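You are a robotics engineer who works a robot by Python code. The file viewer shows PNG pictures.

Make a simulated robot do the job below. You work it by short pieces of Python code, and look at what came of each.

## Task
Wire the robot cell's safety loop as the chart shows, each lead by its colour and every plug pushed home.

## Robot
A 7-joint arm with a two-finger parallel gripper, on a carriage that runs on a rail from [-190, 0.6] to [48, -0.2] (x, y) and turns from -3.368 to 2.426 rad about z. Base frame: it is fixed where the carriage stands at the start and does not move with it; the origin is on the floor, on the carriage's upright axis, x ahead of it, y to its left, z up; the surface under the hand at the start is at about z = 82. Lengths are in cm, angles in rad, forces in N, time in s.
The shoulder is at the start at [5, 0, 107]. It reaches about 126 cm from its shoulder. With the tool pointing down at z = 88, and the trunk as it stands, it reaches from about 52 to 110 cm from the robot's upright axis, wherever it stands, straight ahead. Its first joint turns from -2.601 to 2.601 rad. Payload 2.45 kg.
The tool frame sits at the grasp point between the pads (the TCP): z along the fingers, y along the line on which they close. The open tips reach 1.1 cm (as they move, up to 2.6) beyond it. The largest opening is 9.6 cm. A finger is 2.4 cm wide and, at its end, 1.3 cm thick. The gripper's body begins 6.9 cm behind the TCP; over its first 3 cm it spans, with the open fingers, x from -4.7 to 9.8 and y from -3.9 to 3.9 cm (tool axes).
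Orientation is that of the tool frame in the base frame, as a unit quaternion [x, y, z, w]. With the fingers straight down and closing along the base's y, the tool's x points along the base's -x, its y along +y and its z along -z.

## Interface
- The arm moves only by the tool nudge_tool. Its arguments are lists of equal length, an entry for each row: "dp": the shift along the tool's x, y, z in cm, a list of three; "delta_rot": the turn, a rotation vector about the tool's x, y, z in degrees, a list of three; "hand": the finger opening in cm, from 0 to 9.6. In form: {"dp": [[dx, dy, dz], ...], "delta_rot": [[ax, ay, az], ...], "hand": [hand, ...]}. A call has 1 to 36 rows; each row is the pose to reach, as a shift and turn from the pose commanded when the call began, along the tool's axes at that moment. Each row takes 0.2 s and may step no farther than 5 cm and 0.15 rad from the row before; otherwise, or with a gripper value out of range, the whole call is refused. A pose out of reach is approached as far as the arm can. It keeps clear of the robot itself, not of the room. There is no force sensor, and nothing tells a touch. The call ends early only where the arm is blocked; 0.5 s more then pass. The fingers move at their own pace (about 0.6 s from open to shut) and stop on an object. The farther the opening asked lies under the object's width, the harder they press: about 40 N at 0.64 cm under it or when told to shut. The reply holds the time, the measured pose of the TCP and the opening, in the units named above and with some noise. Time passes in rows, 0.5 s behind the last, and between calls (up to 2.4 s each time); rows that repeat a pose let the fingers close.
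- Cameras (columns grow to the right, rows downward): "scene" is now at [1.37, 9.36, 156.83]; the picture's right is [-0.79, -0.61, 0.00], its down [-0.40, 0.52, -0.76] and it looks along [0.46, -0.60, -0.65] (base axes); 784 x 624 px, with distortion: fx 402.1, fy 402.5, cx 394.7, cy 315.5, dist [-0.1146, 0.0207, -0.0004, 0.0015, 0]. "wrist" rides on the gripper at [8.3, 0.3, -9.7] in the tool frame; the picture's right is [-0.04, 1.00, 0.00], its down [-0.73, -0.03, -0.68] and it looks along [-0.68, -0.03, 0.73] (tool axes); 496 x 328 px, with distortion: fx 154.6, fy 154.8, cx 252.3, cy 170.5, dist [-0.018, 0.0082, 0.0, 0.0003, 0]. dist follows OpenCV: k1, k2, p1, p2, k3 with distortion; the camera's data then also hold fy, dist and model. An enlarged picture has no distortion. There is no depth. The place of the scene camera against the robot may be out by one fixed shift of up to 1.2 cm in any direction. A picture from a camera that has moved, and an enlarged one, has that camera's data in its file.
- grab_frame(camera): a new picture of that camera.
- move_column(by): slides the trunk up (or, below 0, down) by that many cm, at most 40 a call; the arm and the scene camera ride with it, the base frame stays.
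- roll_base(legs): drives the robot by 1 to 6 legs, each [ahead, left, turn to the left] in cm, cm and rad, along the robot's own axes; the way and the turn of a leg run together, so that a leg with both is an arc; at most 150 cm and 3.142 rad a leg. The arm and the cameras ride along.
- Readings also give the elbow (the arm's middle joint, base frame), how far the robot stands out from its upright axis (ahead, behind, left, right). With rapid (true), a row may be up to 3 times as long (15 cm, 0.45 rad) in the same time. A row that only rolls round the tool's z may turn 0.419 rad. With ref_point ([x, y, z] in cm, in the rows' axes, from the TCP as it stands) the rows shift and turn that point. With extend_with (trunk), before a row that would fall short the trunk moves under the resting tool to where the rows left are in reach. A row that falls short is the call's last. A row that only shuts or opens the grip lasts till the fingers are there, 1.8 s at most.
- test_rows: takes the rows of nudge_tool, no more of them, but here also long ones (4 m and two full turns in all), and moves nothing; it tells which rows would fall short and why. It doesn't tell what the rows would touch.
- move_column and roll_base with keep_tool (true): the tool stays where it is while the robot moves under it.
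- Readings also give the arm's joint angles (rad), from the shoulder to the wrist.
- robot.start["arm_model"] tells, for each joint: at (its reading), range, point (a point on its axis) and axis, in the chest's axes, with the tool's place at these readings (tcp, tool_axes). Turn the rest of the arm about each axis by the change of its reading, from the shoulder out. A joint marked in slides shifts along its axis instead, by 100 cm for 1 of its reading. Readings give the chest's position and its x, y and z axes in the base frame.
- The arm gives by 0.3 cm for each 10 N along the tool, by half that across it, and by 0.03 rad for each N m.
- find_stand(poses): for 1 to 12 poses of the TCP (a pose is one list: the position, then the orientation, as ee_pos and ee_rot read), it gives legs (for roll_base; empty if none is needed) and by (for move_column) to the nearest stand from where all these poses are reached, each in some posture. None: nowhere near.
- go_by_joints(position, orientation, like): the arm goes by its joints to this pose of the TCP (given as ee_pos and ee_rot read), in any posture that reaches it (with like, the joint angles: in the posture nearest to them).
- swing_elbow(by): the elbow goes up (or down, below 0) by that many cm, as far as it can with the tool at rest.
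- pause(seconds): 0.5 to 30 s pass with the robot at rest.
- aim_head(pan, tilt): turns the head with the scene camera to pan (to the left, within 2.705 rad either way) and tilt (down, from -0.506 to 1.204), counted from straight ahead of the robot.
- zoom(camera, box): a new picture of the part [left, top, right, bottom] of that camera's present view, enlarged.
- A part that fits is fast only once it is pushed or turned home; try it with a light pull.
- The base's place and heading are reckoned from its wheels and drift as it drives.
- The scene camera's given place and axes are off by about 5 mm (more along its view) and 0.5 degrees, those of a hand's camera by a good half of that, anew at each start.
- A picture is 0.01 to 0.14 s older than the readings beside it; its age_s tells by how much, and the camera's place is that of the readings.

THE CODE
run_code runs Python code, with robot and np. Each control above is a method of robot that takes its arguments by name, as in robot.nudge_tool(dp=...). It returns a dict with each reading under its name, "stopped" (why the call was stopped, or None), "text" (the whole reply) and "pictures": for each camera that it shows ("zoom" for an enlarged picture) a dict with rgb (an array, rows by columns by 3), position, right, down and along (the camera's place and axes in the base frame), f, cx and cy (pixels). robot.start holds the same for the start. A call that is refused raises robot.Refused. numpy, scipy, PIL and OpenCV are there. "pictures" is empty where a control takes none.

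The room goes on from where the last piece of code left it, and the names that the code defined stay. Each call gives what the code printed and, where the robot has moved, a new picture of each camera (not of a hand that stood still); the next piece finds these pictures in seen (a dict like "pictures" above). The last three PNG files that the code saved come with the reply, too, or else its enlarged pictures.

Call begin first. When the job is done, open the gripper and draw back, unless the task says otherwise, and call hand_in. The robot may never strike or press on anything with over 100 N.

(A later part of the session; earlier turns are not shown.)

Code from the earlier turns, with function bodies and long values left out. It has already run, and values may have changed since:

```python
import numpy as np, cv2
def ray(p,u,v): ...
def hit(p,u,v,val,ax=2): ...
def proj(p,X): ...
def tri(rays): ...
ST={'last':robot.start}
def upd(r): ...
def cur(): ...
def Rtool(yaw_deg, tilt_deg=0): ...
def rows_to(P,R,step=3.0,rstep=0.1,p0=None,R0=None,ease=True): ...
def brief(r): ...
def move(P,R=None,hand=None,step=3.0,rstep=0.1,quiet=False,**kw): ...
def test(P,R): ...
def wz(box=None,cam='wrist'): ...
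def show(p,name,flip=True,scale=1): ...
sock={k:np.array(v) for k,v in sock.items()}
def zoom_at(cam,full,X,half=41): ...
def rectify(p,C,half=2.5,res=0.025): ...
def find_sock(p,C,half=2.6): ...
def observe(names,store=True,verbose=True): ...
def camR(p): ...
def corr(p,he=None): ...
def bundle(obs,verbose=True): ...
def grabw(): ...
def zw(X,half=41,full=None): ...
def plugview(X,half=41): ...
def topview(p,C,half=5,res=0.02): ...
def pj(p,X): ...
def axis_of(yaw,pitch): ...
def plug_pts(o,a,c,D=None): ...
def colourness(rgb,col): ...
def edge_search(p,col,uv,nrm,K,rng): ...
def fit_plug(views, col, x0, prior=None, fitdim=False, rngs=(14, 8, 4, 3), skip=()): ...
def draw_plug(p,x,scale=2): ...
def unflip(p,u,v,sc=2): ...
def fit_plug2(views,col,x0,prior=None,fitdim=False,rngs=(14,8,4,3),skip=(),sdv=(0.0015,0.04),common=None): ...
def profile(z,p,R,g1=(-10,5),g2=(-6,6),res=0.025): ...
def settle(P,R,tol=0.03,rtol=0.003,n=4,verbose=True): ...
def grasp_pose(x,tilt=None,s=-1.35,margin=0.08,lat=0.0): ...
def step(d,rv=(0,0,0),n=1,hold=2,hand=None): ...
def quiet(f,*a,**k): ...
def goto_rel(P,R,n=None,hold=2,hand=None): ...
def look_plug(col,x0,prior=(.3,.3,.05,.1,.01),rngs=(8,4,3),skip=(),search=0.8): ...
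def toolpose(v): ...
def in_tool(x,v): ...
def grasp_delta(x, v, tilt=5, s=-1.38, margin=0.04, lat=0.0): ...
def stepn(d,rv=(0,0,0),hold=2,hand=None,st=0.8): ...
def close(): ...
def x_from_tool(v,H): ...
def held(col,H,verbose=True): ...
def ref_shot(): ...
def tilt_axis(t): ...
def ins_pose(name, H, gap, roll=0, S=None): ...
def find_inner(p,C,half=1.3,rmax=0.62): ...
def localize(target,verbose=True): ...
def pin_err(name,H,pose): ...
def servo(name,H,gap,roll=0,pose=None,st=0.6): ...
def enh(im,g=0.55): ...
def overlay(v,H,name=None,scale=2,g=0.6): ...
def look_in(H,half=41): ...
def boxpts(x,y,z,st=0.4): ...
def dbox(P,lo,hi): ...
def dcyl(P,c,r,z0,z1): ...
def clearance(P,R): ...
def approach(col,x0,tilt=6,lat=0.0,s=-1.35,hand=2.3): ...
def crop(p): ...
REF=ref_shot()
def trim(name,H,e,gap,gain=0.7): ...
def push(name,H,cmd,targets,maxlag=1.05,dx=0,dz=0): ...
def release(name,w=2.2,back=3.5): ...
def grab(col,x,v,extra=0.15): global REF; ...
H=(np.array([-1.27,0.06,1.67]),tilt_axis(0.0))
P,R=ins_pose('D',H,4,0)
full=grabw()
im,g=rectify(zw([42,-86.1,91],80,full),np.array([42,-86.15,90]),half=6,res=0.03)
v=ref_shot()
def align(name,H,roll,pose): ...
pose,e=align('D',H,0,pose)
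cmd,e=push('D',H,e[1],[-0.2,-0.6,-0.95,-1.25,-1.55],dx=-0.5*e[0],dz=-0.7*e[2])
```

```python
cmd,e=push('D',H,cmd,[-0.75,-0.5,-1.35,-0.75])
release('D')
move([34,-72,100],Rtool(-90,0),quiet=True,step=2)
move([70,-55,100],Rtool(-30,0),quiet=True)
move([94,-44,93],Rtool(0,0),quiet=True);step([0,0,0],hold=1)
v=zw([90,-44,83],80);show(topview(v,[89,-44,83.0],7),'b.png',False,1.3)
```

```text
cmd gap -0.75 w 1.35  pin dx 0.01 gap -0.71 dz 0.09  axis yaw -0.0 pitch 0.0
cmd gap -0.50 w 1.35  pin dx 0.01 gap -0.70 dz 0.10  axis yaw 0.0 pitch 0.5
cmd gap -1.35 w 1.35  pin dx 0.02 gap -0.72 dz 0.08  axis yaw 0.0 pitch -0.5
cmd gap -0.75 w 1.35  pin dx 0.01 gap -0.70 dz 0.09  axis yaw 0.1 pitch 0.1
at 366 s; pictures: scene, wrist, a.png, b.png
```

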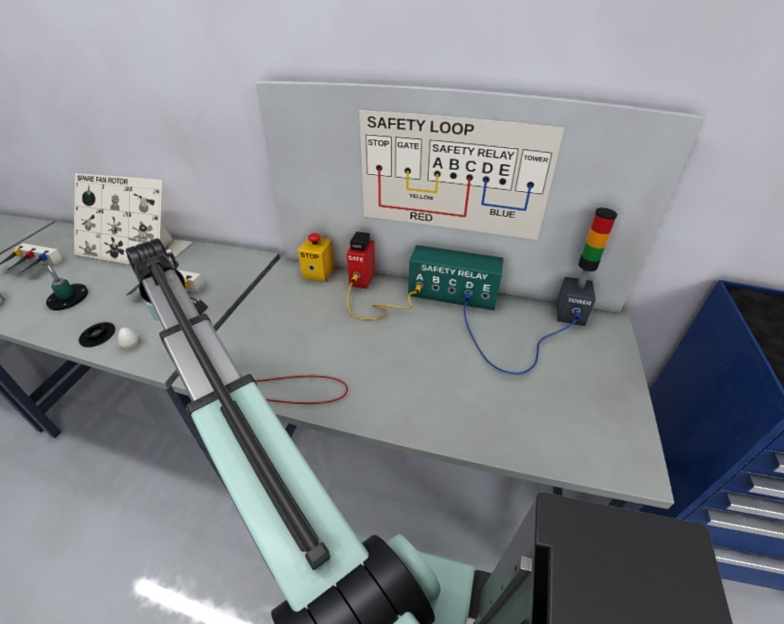

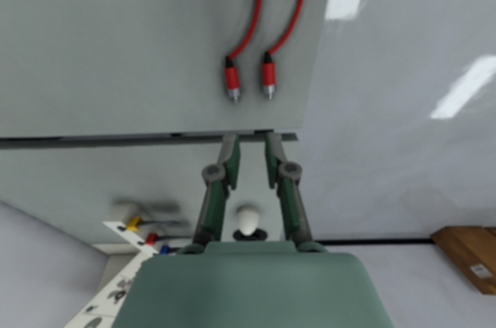

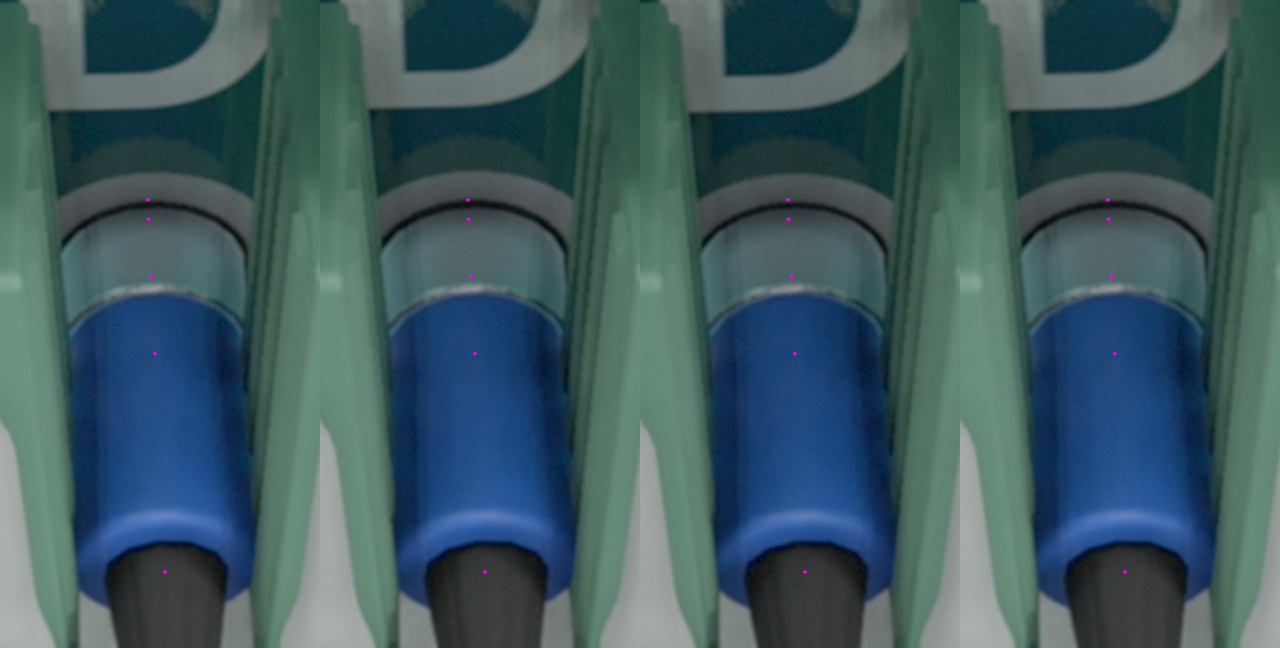

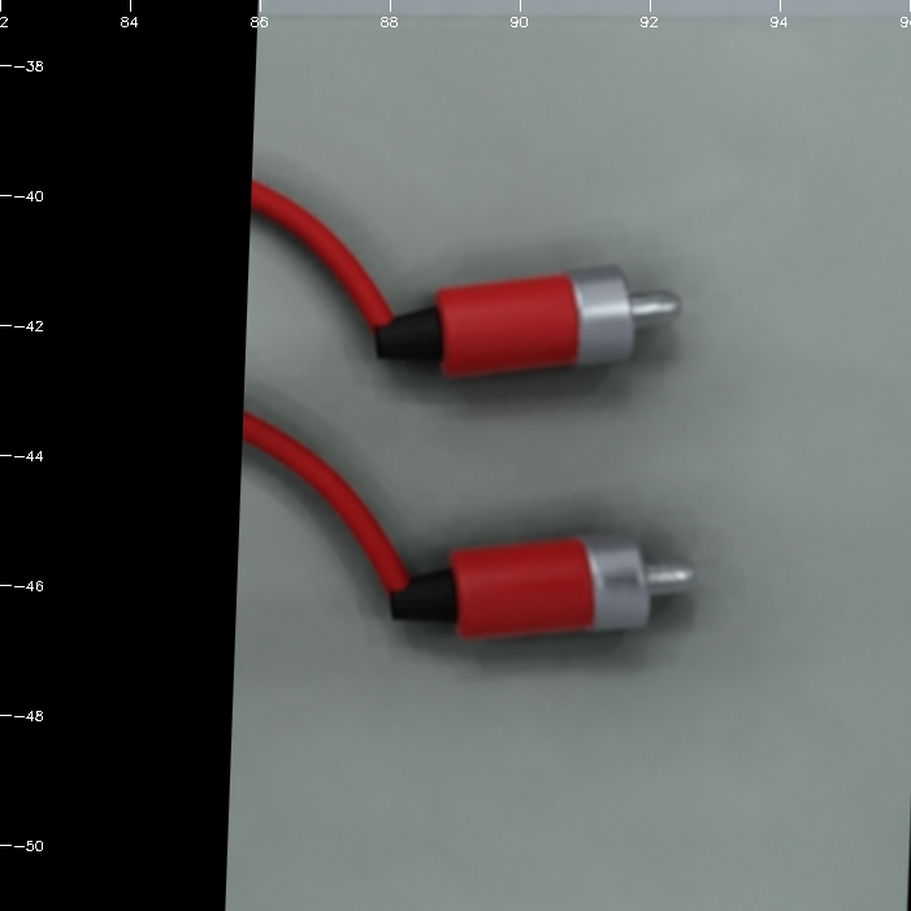

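```python
x,v=approach('r',[91.03,-45.97,82.98,np.radians(4.5),0.0],tilt=0.5,s=-1.25,hand=2.25)
```

```text
fit r [ 90.96 -45.96  82.99] yaw,pitch [5.57 0.72] sd [0.01 0.01 0.04] [0.29 0.66] n 52 rms 0.39 
fit r [ 90.76 -45.8   82.98] yaw,pitch [5.52 0.88] sd [0.02 0.   0.03] [0.24 0.78] n 52 rms 0.32 
fit r [ 90.98 -45.81  83.01] yaw,pitch [5.51 0.98] sd [0.02 0.   0.02] [0.21 0.8 ] n 49 rms 0.31 
(array([-1.23,  0.01,  1.73]), array([-1.,  0., -0.]))
t 369.9 pos [89.77, -45.99, 84.65] rot [-0.047, 0.999, -0.001, 0.006] w 2.21 q [0.691, 1.56, 0.127, 0.127, 0.007, -1.55, -0.791] stopped None
at 370 s; pictures: scene, wrist, a.png
```

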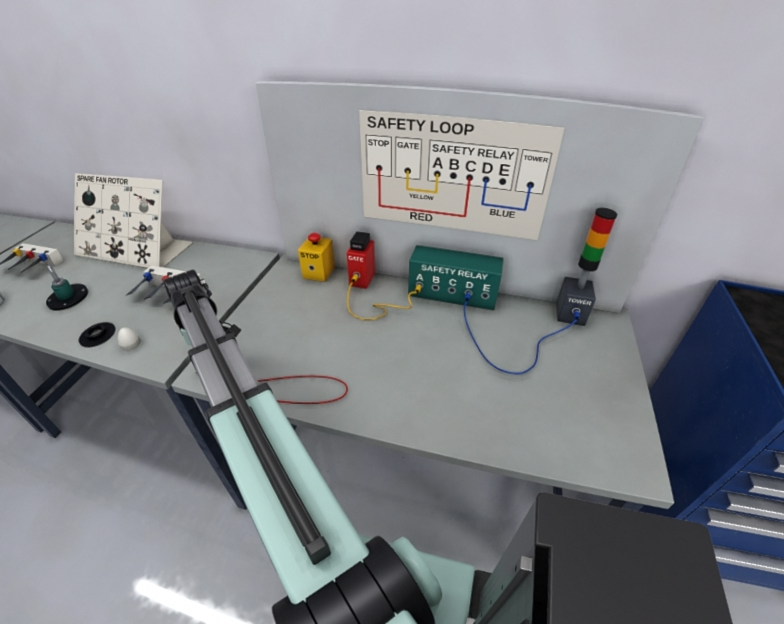

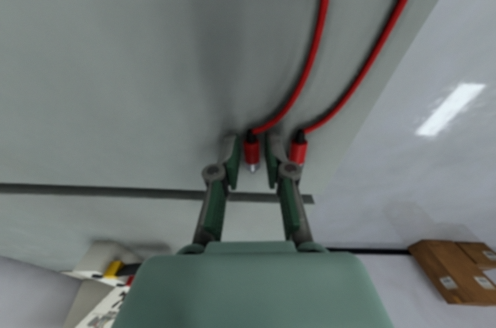

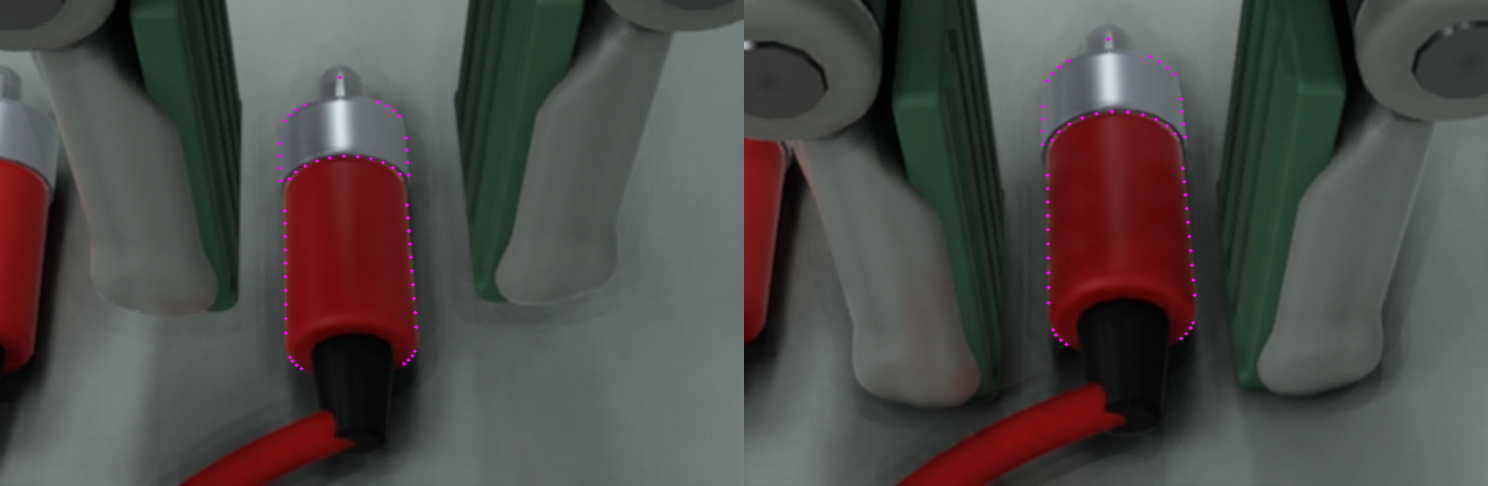

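```python
H=grab('r',x,v);print(H)
if ST['last']['width']>1.1:
    move([86,-60,90],Rtool(-20,0),step=1.2,rstep=0.06)
```

```text
adjust [-0.02  0.   -0.03] [0.16 0.28 0.1 ]
fit r [ 90.97 -45.81  83.01] yaw,pitch [5.51 1.02] sd [0.02 0.   0.02] [0.21 0.42] n 50 rms 0.30 
pre (array([-1.22,  0.01,  1.72]), array([-1.,  0., -0.]))
width 1.4
1.4 [89.77, -45.9, 85.14]
1.34 [89.7, -45.89, 88.43]
(array([-1.22,  0.06,  1.72]), array([-1.,  0., -0.]))
t 380.8 pos [85.98, -59.92, 89.96] rot [0.174, 0.985, -0.002, 0.003] w 1.34 q [0.857, 1.63, 0.164, 0.166, 0.002, -1.623, -0.513] stopped None
at 381 s; pictures: scene, wrist, a.png, b.png
```

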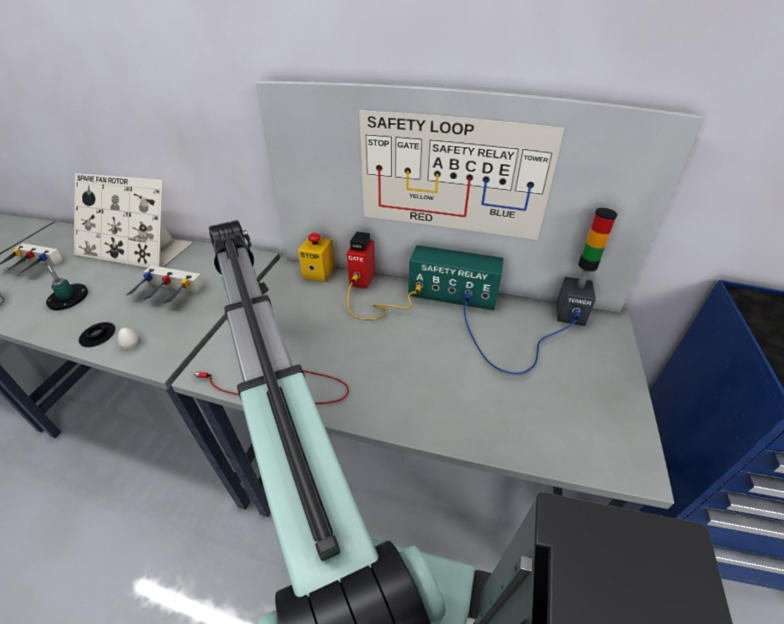

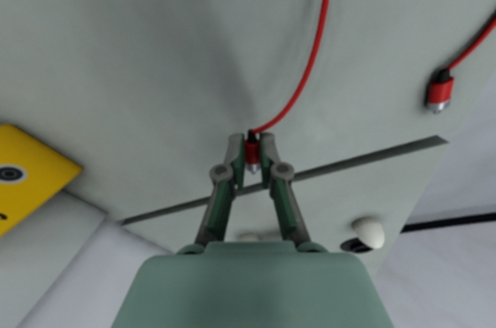

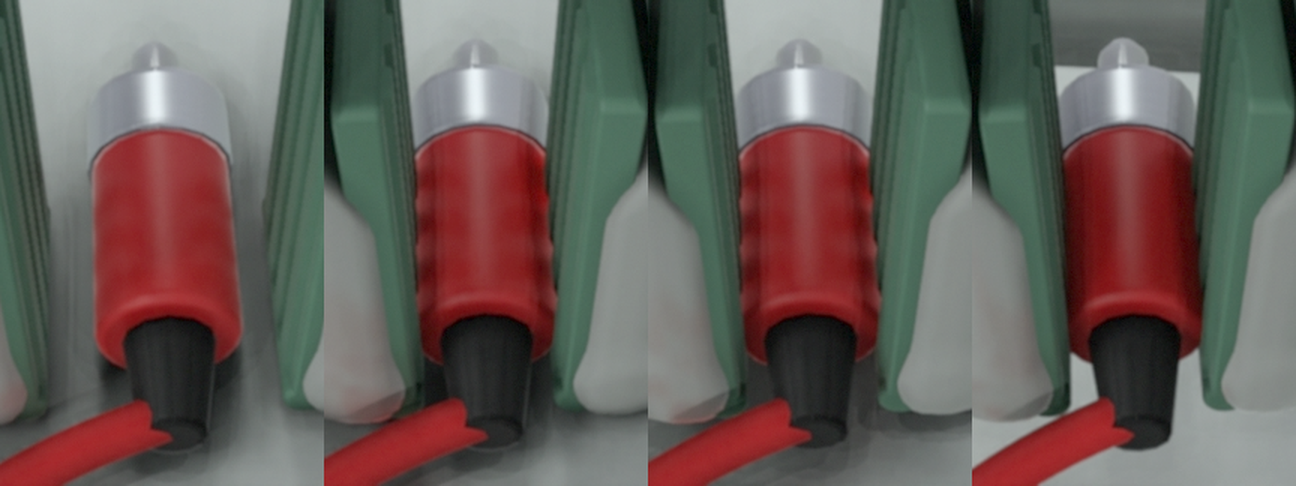

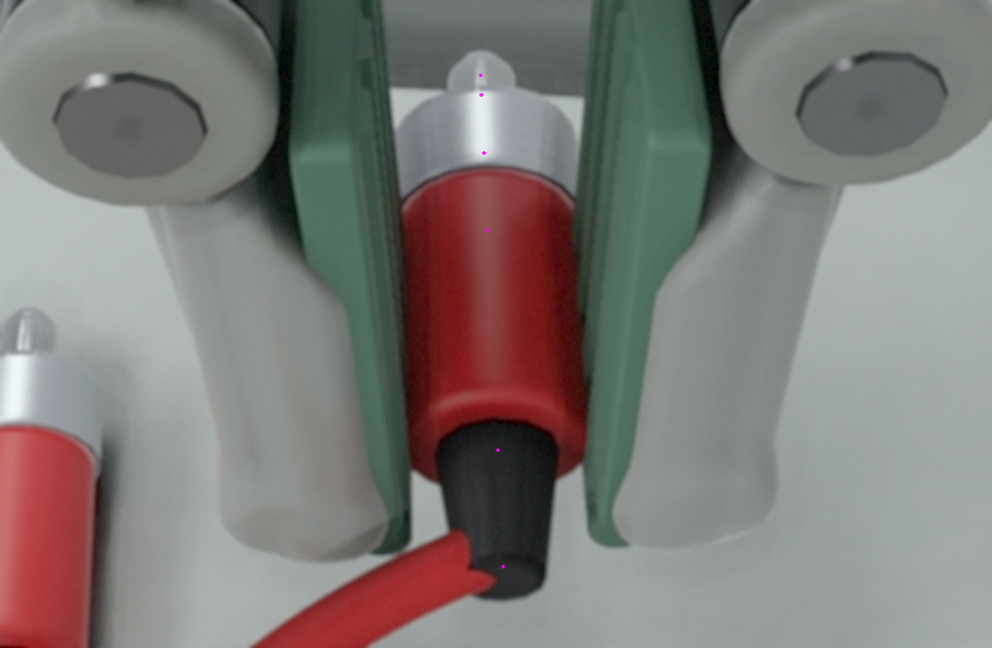

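```python
move([80,-68,98],Rtool(-45,0),step=1.2,rstep=0.06,quiet=True)
move([60,-72,106],Rtool(-80,0),step=1.2,rstep=0.06,quiet=True)
move([42,-72,103],Rtool(-90,0),step=1.2,rstep=0.06)
```

```text
t 391.7 pos [41.96, -71.93, 103.06] rot [0.707, 0.708, 0.0, 0.001] w 1.34 q [1.464, 1.81, 0.141, 0.141, 0.002, -1.81, 0.103] stopped None
at 392 s; pictures: scene, wrist
```

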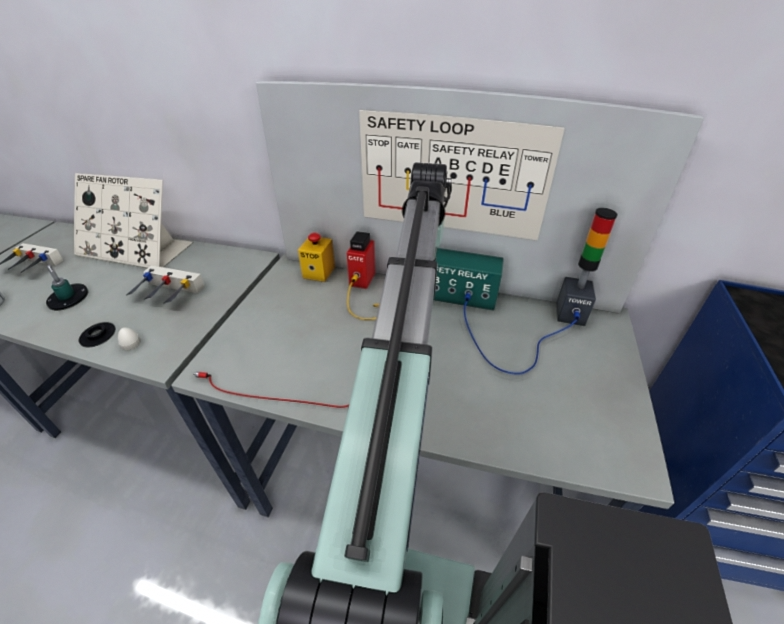

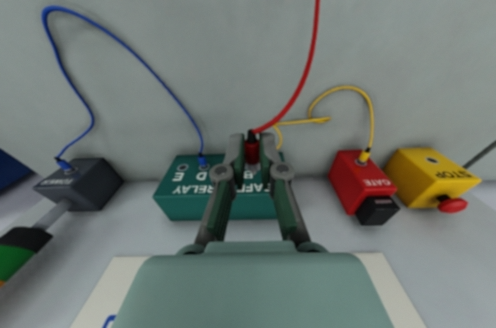

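```python
move([36,-77,96],Rtool(-90,0),step=1.2,quiet=True)
P,R=ins_pose('C',H,4,0);move(P,R,step=1.0);step([0,0,0],hold=1)
pose=localize('C');pin_err('C',H,pose)
v=ref_shot();show(np.hstack([REF['rgb'],v['rgb']]),'a.png',True,1.5)
pose,e=align('C',H,0,pose)
```

```text
t 396.0 pos [35.62, -79.41, 88.75] rot [0.707, 0.707, 0.003, -0.003] w 1.34 q [1.553, 1.614, 0.168, 0.168, 0.0, -1.621, 0.014] stopped None
  seen [('C', 0.97), ('E', 0.97)] corr [-0.   -0.08 -0.01] [ 0.07 -0.02 -0.04] cost 1.2
  pin dx -0.19 gap 3.98 dz -0.05  axis yaw 0.0 pitch -0.2
  seen [('C', 0.95), ('E', 0.97)] corr [-0.01  0.01  0.02] [-0.01  0.01  0.01] cost 0.1
  pin dx 0.14 gap 2.12 dz -0.01  axis yaw 0.0 pitch -0.2
  seen [('C', 0.86), ('E', 0.97)] corr [0.06 0.02 0.02] [-0.01  0.06  0.05] cost 0.8
  pin dx 0.04 gap 0.77 dz 0.05  axis yaw -0.0 pitch -0.2
  seen [('C', 0.78), ('E', 0.97)] corr [0.1  0.02 0.04] [-0.01  0.09 -0.01] cost 1.6
  pin dx -0.00 gap 0.46 dz 0.04  axis yaw 0.0 pitch -0.2
at 401 s; pictures: scene, wrist, a.png, b.png
```

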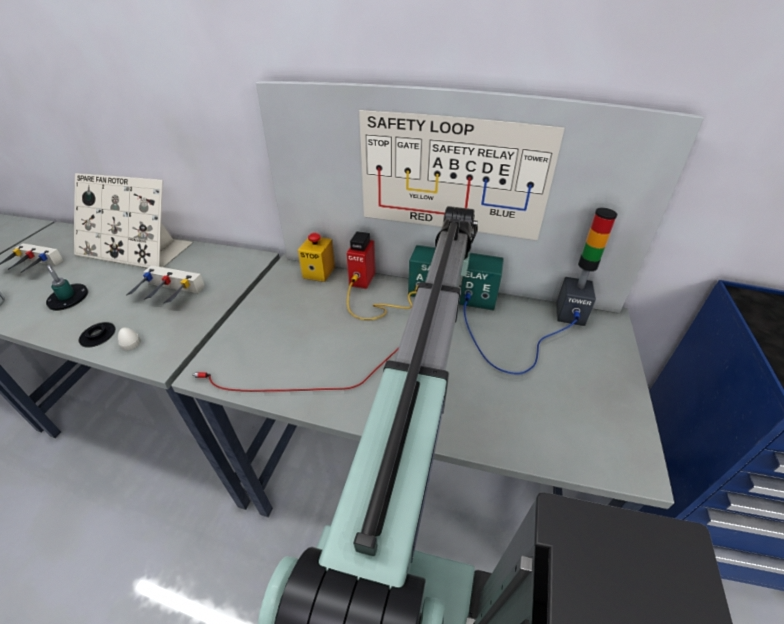

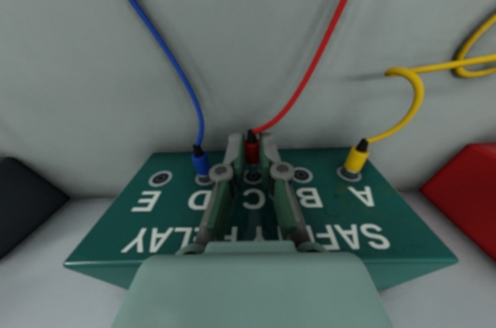

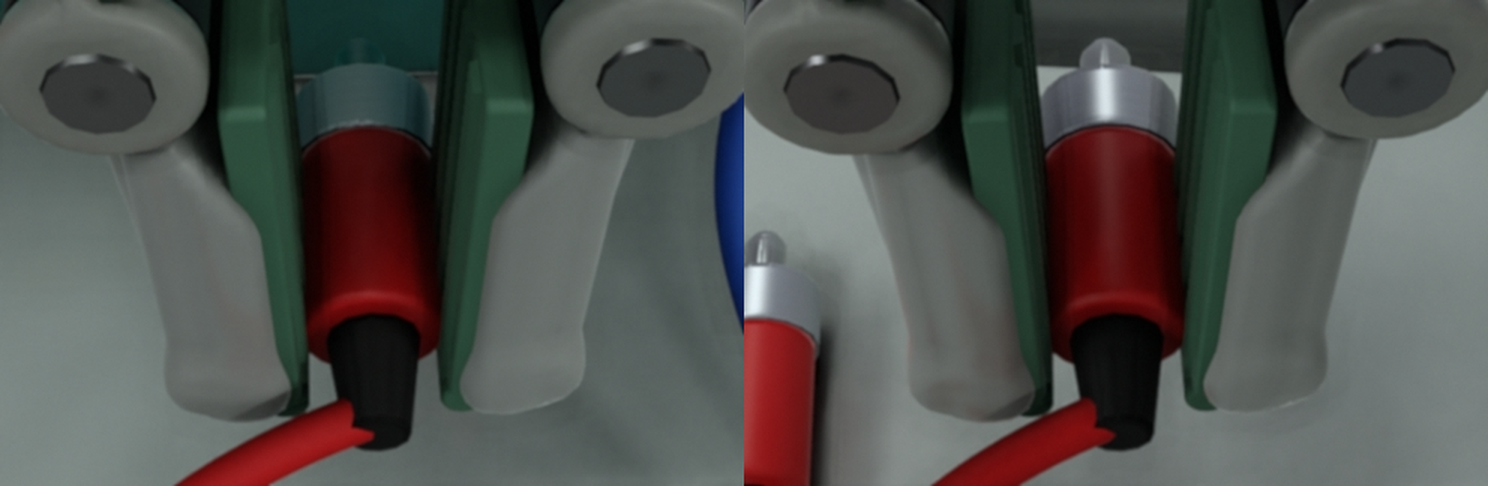

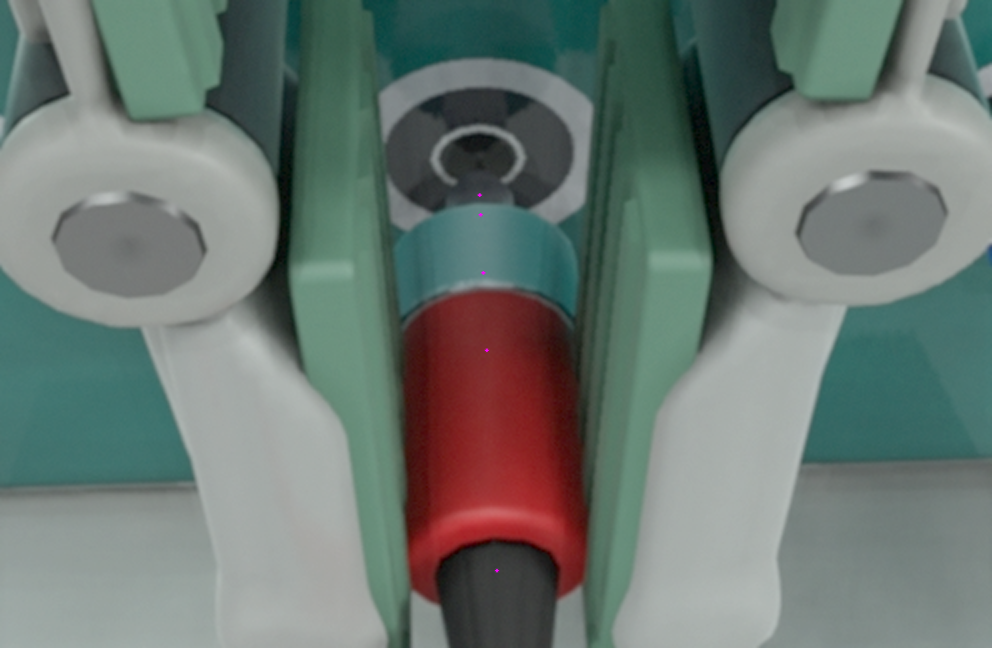

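```python
cmd,e=push('C',H,e[1],[-0.2,-0.6,-0.95,-1.25,-1.55],dx=-0.5*e[0],dz=-0.3*e[2])
```

```text
cmd gap -0.20 w 1.34  pin dx 0.00 gap -0.01 dz 0.04  axis yaw -0.0 pitch -0.2
cmd gap -0.60 w 1.34  pin dx 0.00 gap -0.22 dz 0.05  axis yaw 0.0 pitch -0.6
cmd gap -0.95 w 1.34  pin dx -0.00 gap -0.34 dz 0.05  axis yaw 0.1 pitch -0.7
cmd gap -1.25 w 1.34  pin dx 0.00 gap -0.75 dz 0.04  axis yaw -0.0 pitch -0.6
cmd gap -1.55 w 1.34  pin dx 0.00 gap -0.74 dz 0.06  axis yaw 0.0 pitch -1.1
at 406 s; pictures: scene, wrist, a.png
```

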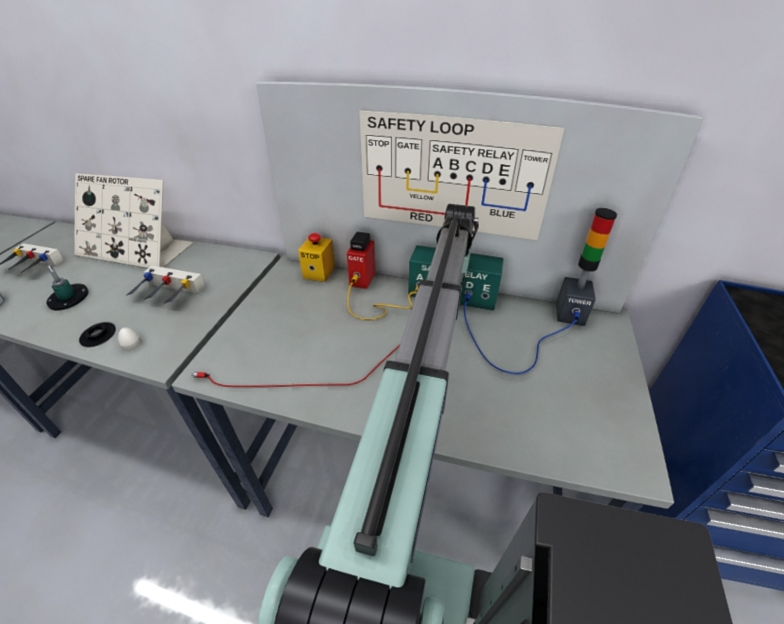

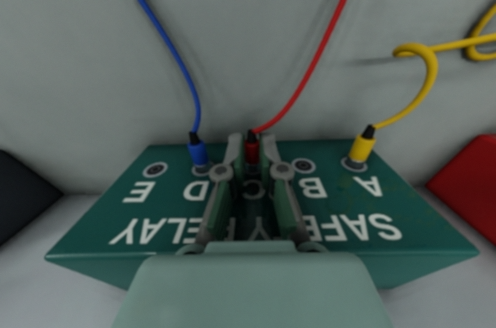

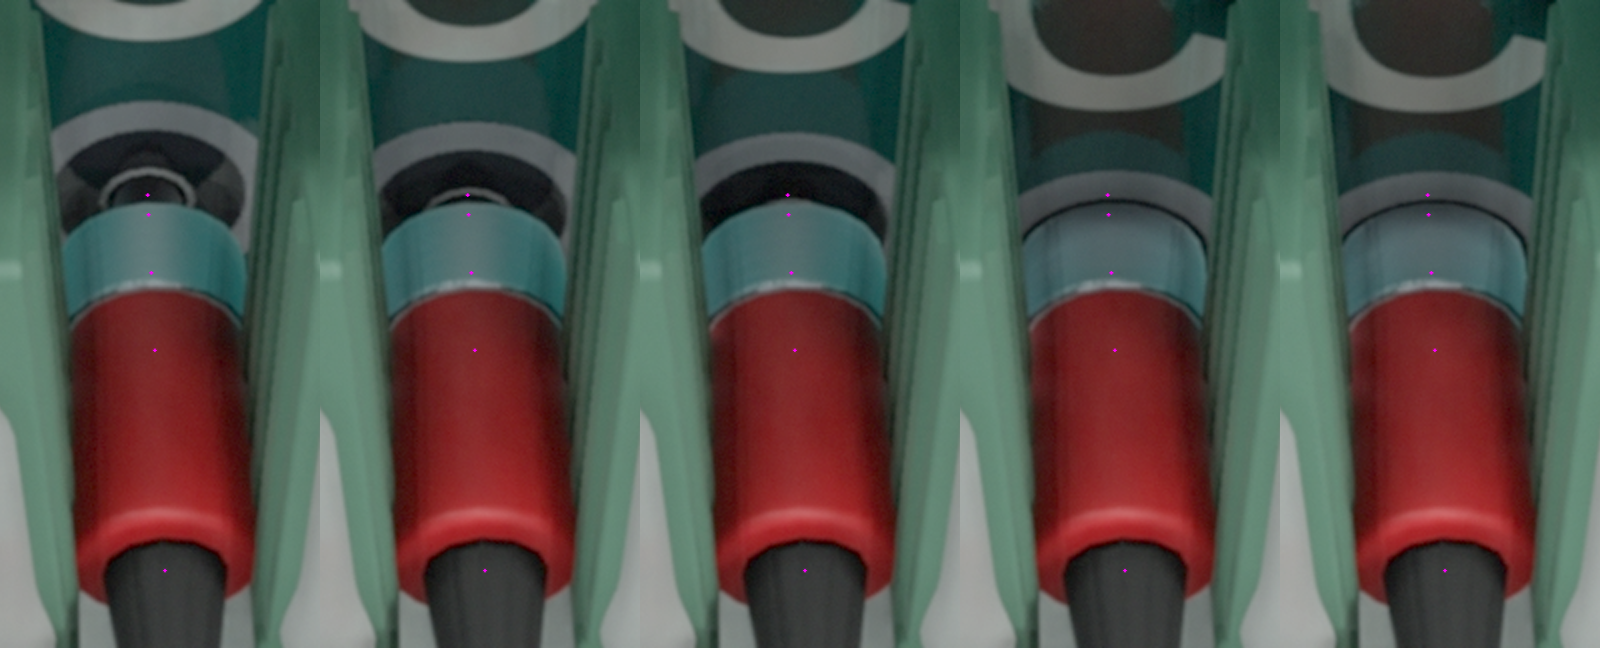

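```python
cmd,e=push('C',H,cmd,[-0.77,-0.52,-1.35,-0.77])
release('C',w=2.1)
move([38,-72,100],Rtool(-90,0),quiet=True,step=2)
move([70,-55,100],Rtool(-30,0),quiet=True)
move([94,-43,93],Rtool(0,0),quiet=True,hand=2.5);step([0,0,0],hold=1)
v=zw([90,-42,83],80);show(topview(v,[89,-42,83.0],7),'b.png',False,1.3)
for roll in(30,35,40,45,50):
    P,R=ins_pose('STOP',H,-1.7,roll);w=P+R.apply([0,0,-21.66]);print(roll,clearance(*ins_pose('STOP',H,-0.95,roll)),np.linalg.norm(w-[34.45,0,107]))
test(*ins_pose('STOP',H,-1.7,42));
```

```text
cmd gap -0.77 w 1.34  pin dx 0.01 gap -0.74 dz 0.06  axis yaw -0.1 pitch -0.2
cmd gap -0.52 w 1.34  pin dx 0.00 gap -0.74 dz 0.04  axis yaw -0.1 pitch 0.1
cmd gap -1.35 w 1.34  pin dx 0.00 gap -0.76 dz 0.03  axis yaw -0.1 pitch -1.0
cmd gap -0.77 w 1.34  pin dx 0.00 gap -0.75 dz 0.05  axis yaw -0.1 pitch -0.3
30 {'stopbox': 0.5, 'button': 0.3, 'table': 2.9} 102.47658798845208
35 {'stopbox': 0.5, 'button': 0.6, 'table': 2.8} 103.44619809199338
40 {'stopbox': 0.5, 'button': 1.2, 'table': 2.7} 104.39044571350351
45 {'stopbox': 0.5, 'button': 1.9, 'table': 2.6} 105.30292151760005
50 {'stopbox': 0.5, 'button': 2.6, 'table': 2.5} 106.17758735931342
every row is in reach
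at 424 s; pictures: scene, wrist, a.png, b.png
```

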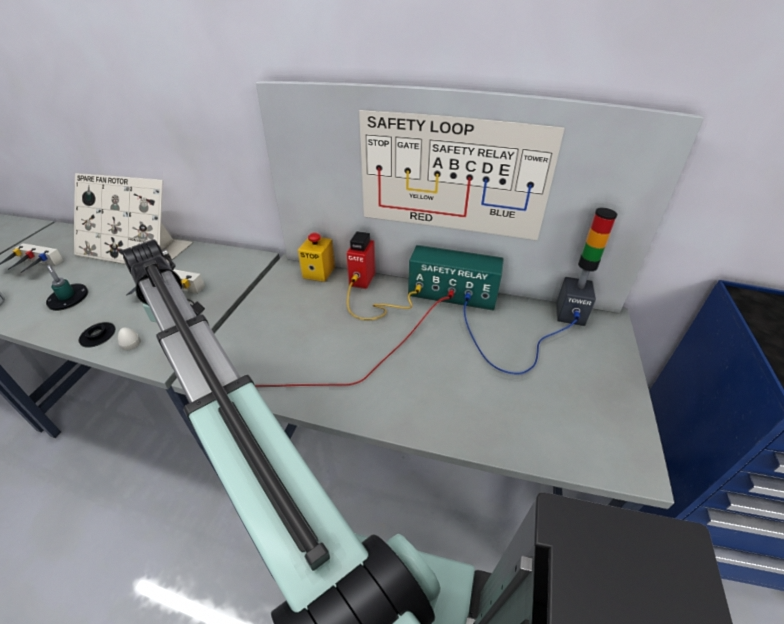

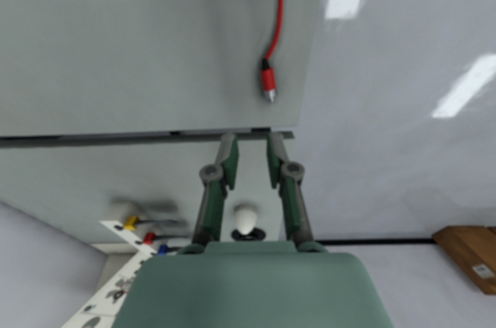

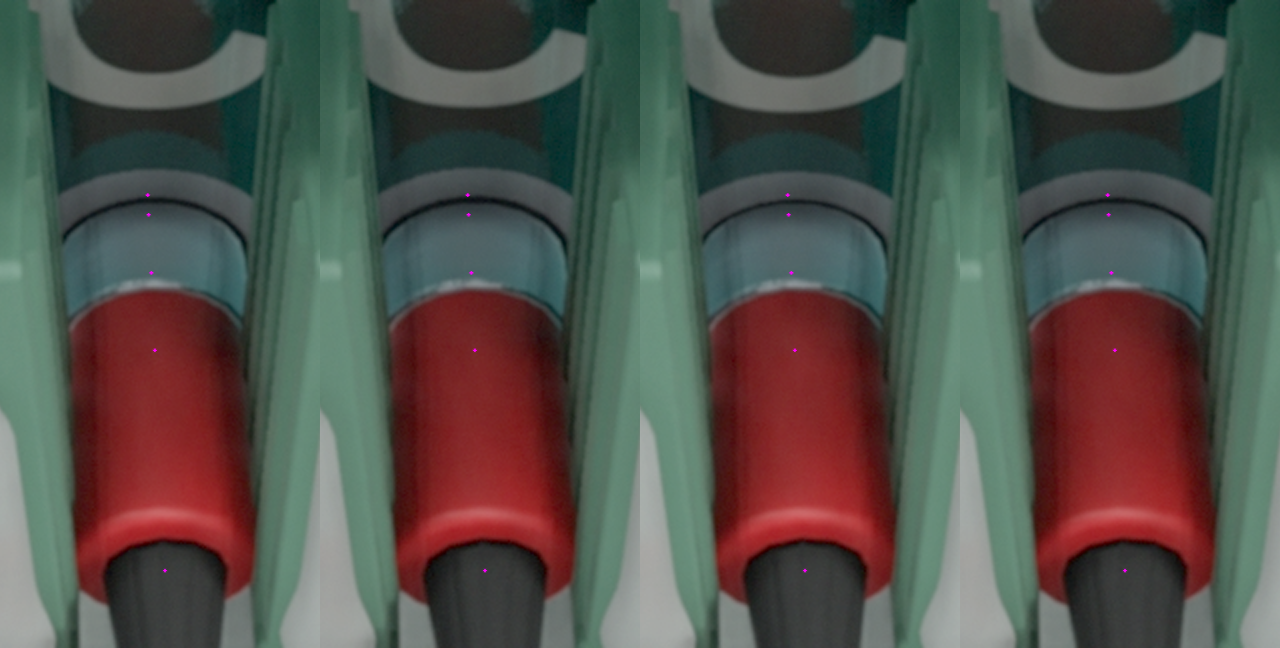

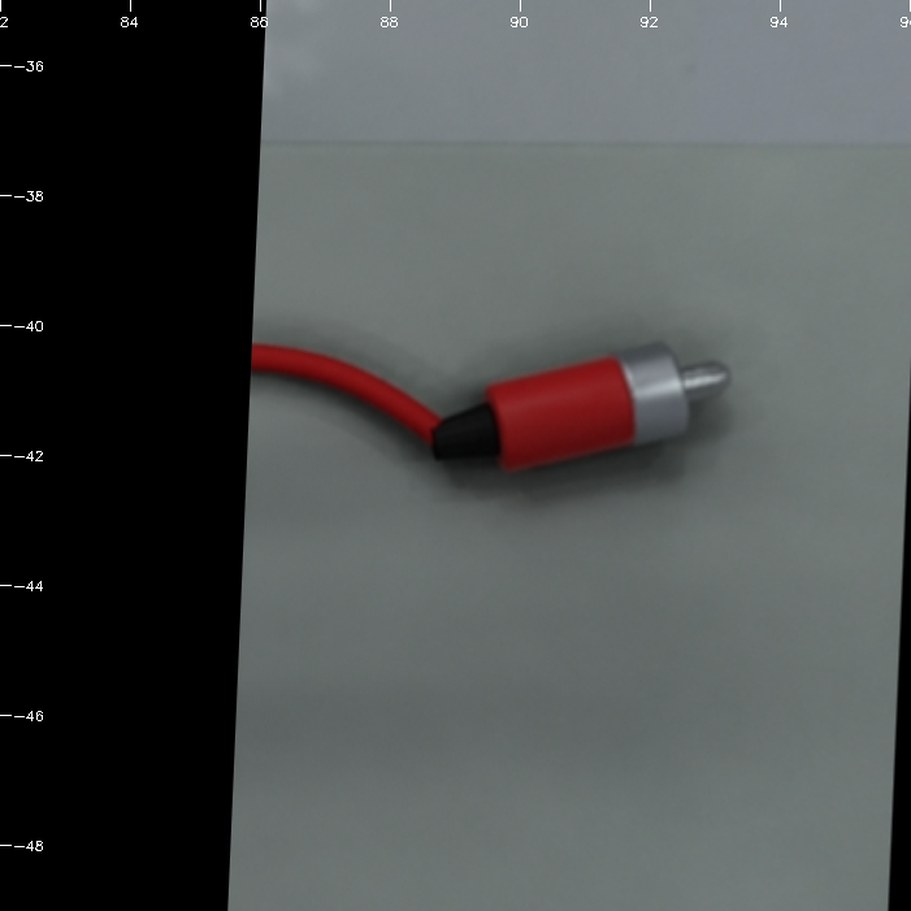

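```python
move([68,-62,100],Rtool(-60,5),quiet=True,hand=9.6)
r=upd(robot.roll_base(legs=[[10,0,0]]));print(r['text']);upd(robot.pause(seconds=1))
OBS2=[];ST['last']['t']
for P,yaw,tilt in [([80,-74,93],-90,20),([88,-75,95],-115,10),([73,-74,95],-65,10),([80,-72,101],-90,0),([80,-72,92],-90,35)]:
    move(P,Rtool(yaw,tilt),quiet=True);upd(robot.pause(seconds=0.5));o=observe(['STOP'],store=False);OBS2+=list(o.values())
X,err=tri([ray(corr(o['z']),*o['uv']) for o in OBS2]);print(X,np.round(err,2),X-sock['STOP'])
```

```text
t: 427.9
ee_pos: [77.57, -61.94, 100.05]
ee_rot: [0.5, 0.865, -0.022, 0.038]
width: 9.58
joint angles: [1.073, 1.782, 0.119, 0.119, 0.003, -1.695, -0.03]
elbow: [72.16, -51.48, 119.54]
trunk travel left (down, up): [-57.5, 13.5]
robot x, y, heading: [39.62, 0.1, -0.01]
stands out: [44.7, 250.3, 22.0, 65.9]
chest position: [39.34, -0.18, 106.97]
chest axes: [[1.0, -0.0044, -0.0003], [0.0044, 1.0, 0.0], [0.0003, 0.0, 1.0]]
head pan, tilt: [-1.299, 0.702]
   STOP [ 79.81 -86.22  86.97] 0.97 1.0
   STOP [ 79.62 -86.22  86.84] 0.98 1.0
   STOP [ 79.76 -86.22  86.99] 0.98 1.0
   STOP [ 79.74 -86.22  86.88] 0.98 1.0
   STOP [ 79.74 -86.22  86.85] 0.98 1.0
[ 79.83 -86.2   87.11] [0.07 0.05 0.03 0.01 0.03] [ 0.03  0.02 -0.01]
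at 441 s; pictures: scene, wrist, 1165_zoom.png, 1169_zoom.png, 1173_zoom.png
```

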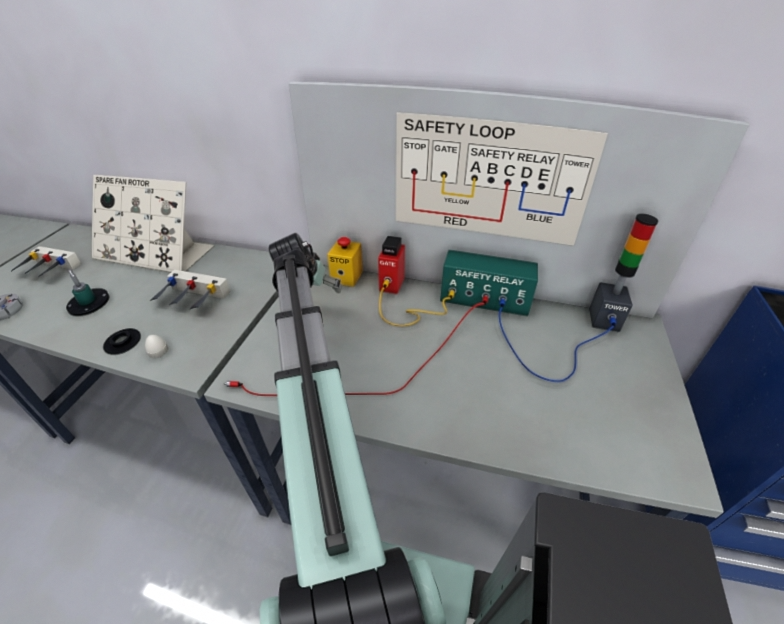

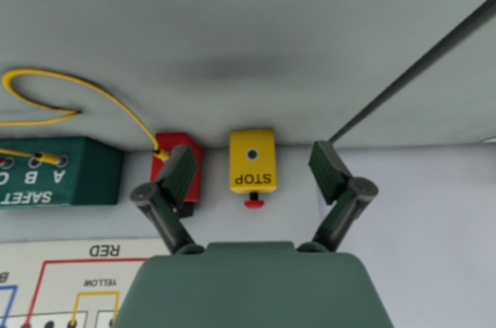

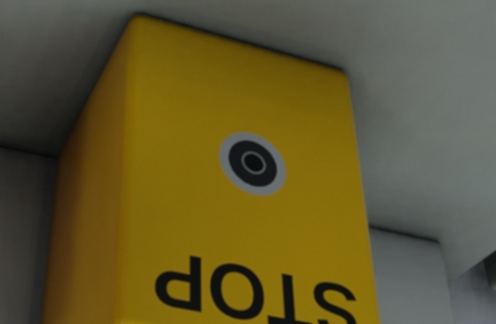

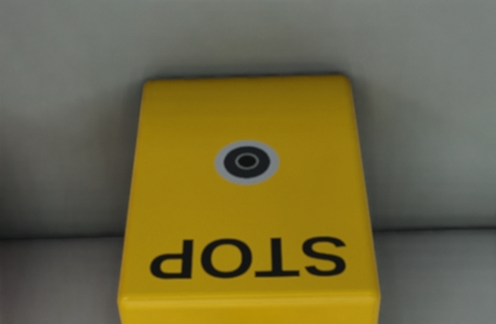

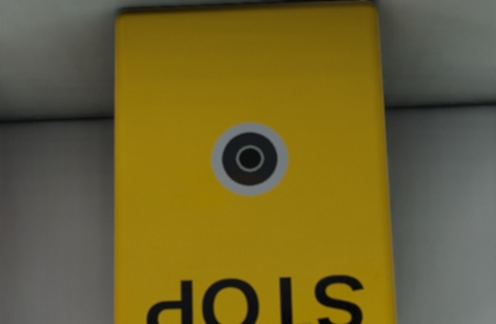

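```python
sock['STOP']=X
move([85,-58,98],Rtool(-40,5),quiet=True,hand=2.4)
move([92.5,-41.5,91],Rtool(11,0),quiet=True);step([0,0,0],hold=1)
x,v=approach('r',[91.62,-41.15,82.98,np.radians(11.5),0.0],tilt=0.5,s=-1.25,hand=2.4)
```

```text
fit r [ 91.59 -41.18  83.01] yaw,pitch [12.86  0.5 ] sd [0.01 0.01 0.04] [0.3 0.8] n 52 rms 0.37 
fit r [ 91.52 -41.02  82.85] yaw,pitch [12.87  0.64] sd [0.02 0.01 0.03] [0.25 0.78] n 52 rms 0.33 
fit r [ 91.49 -41.19  82.92] yaw,pitch [12.83  0.61] sd [0.02 0.01 0.02] [0.21 0.77] n 50 rms 0.34 
(array([-1.11,  0.01,  1.69]), array([-1., -0., -0.]))
t 449.7 pos [90.36, -41.29, 84.73] rot [-0.113, 0.994, 0.0, 0.004] w 2.39 q [0.726, 1.559, 0.079, 0.079, 0.005, -1.553, -0.956] stopped None
at 450 s; pictures: scene, wrist, a.png
```

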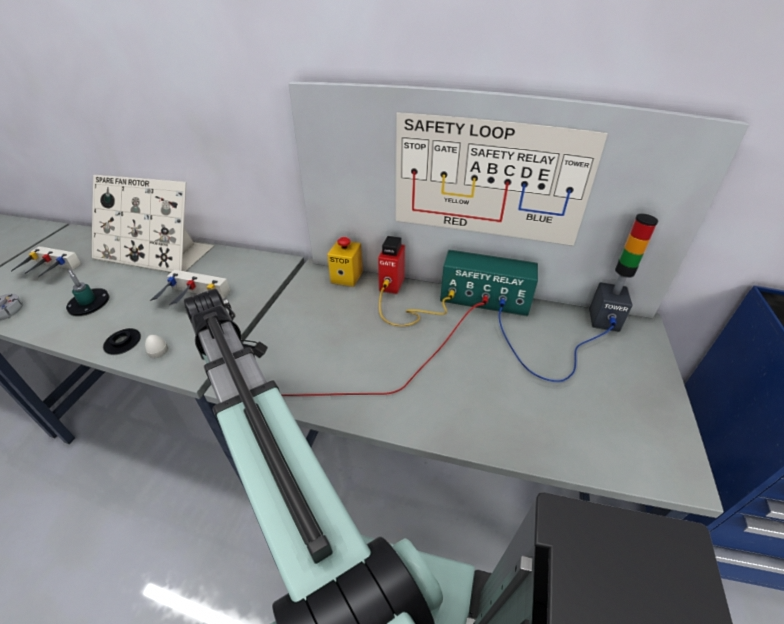

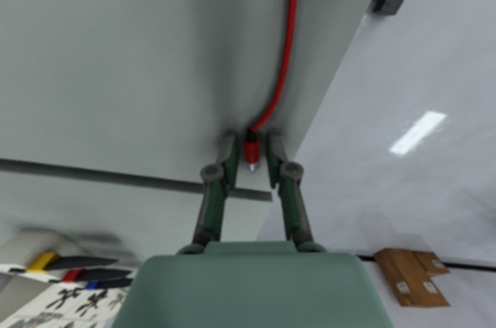

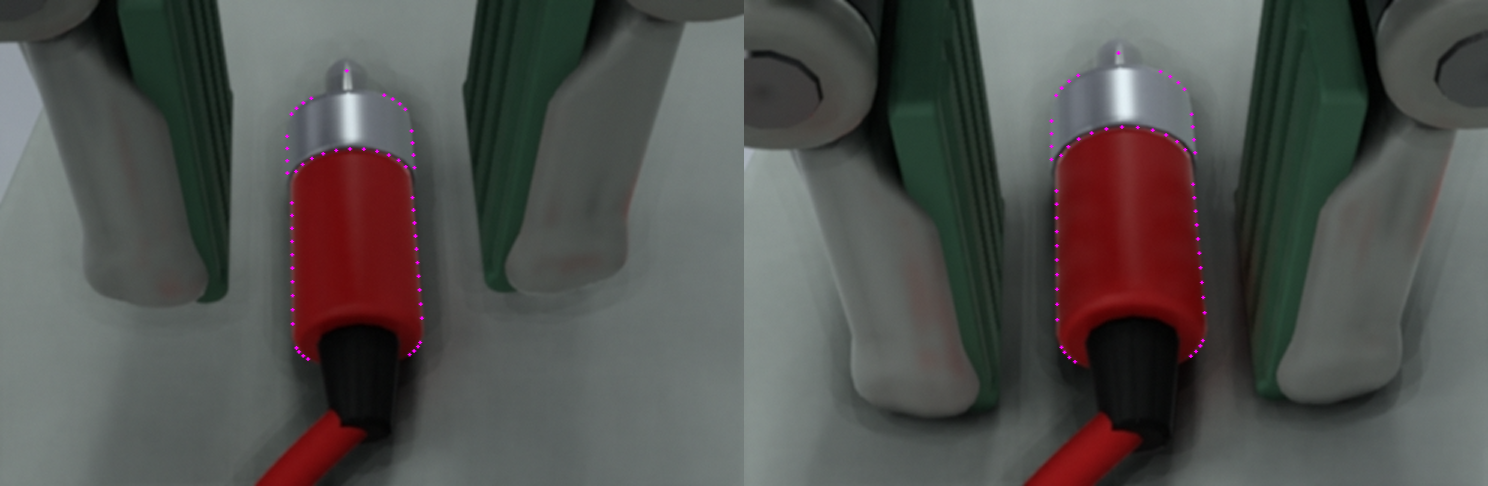

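```python
stepn([0,0,0.4],hold=0);stepn(-0.17*axis_of(x[3],0),hold=1);stepn([0,0,-0.35],hold=2)
x,v=look_plug('r',x,prior=(.3,.3,.15,.1,.01),search=0.3);print(in_tool(x,v))
H=grab('r',x,v);print(H)
```

```text
fit r [ 91.53 -41.03  82.92] yaw,pitch [12.91  0.62] sd [0.02 0.01 0.02] [0.21 0.5 ] n 48 rms 0.29 
(array([-1.41,  0.02,  1.69]), array([-1., -0., -0.]))
adjust [0.14 0.05 0.01] [ 0.12 -0.05 -0.07]
fit r [ 91.51 -41.04  82.91] yaw,pitch [12.82  0.6 ] sd [0.02 0.01 0.02] [0.22 0.42] n 48 rms 0.32 
pre (array([-1.31, -0.06,  1.68]), array([-1., -0., -0.]))
width 1.33
1.33 [90.26, -41.25, 85.07]
1.33 [90.24, -41.3, 88.41]
(array([-1.31,  0.06,  1.68]), array([-1., -0., -0.]))
at 460 s; pictures: scene, wrist, a.png, b.png
```

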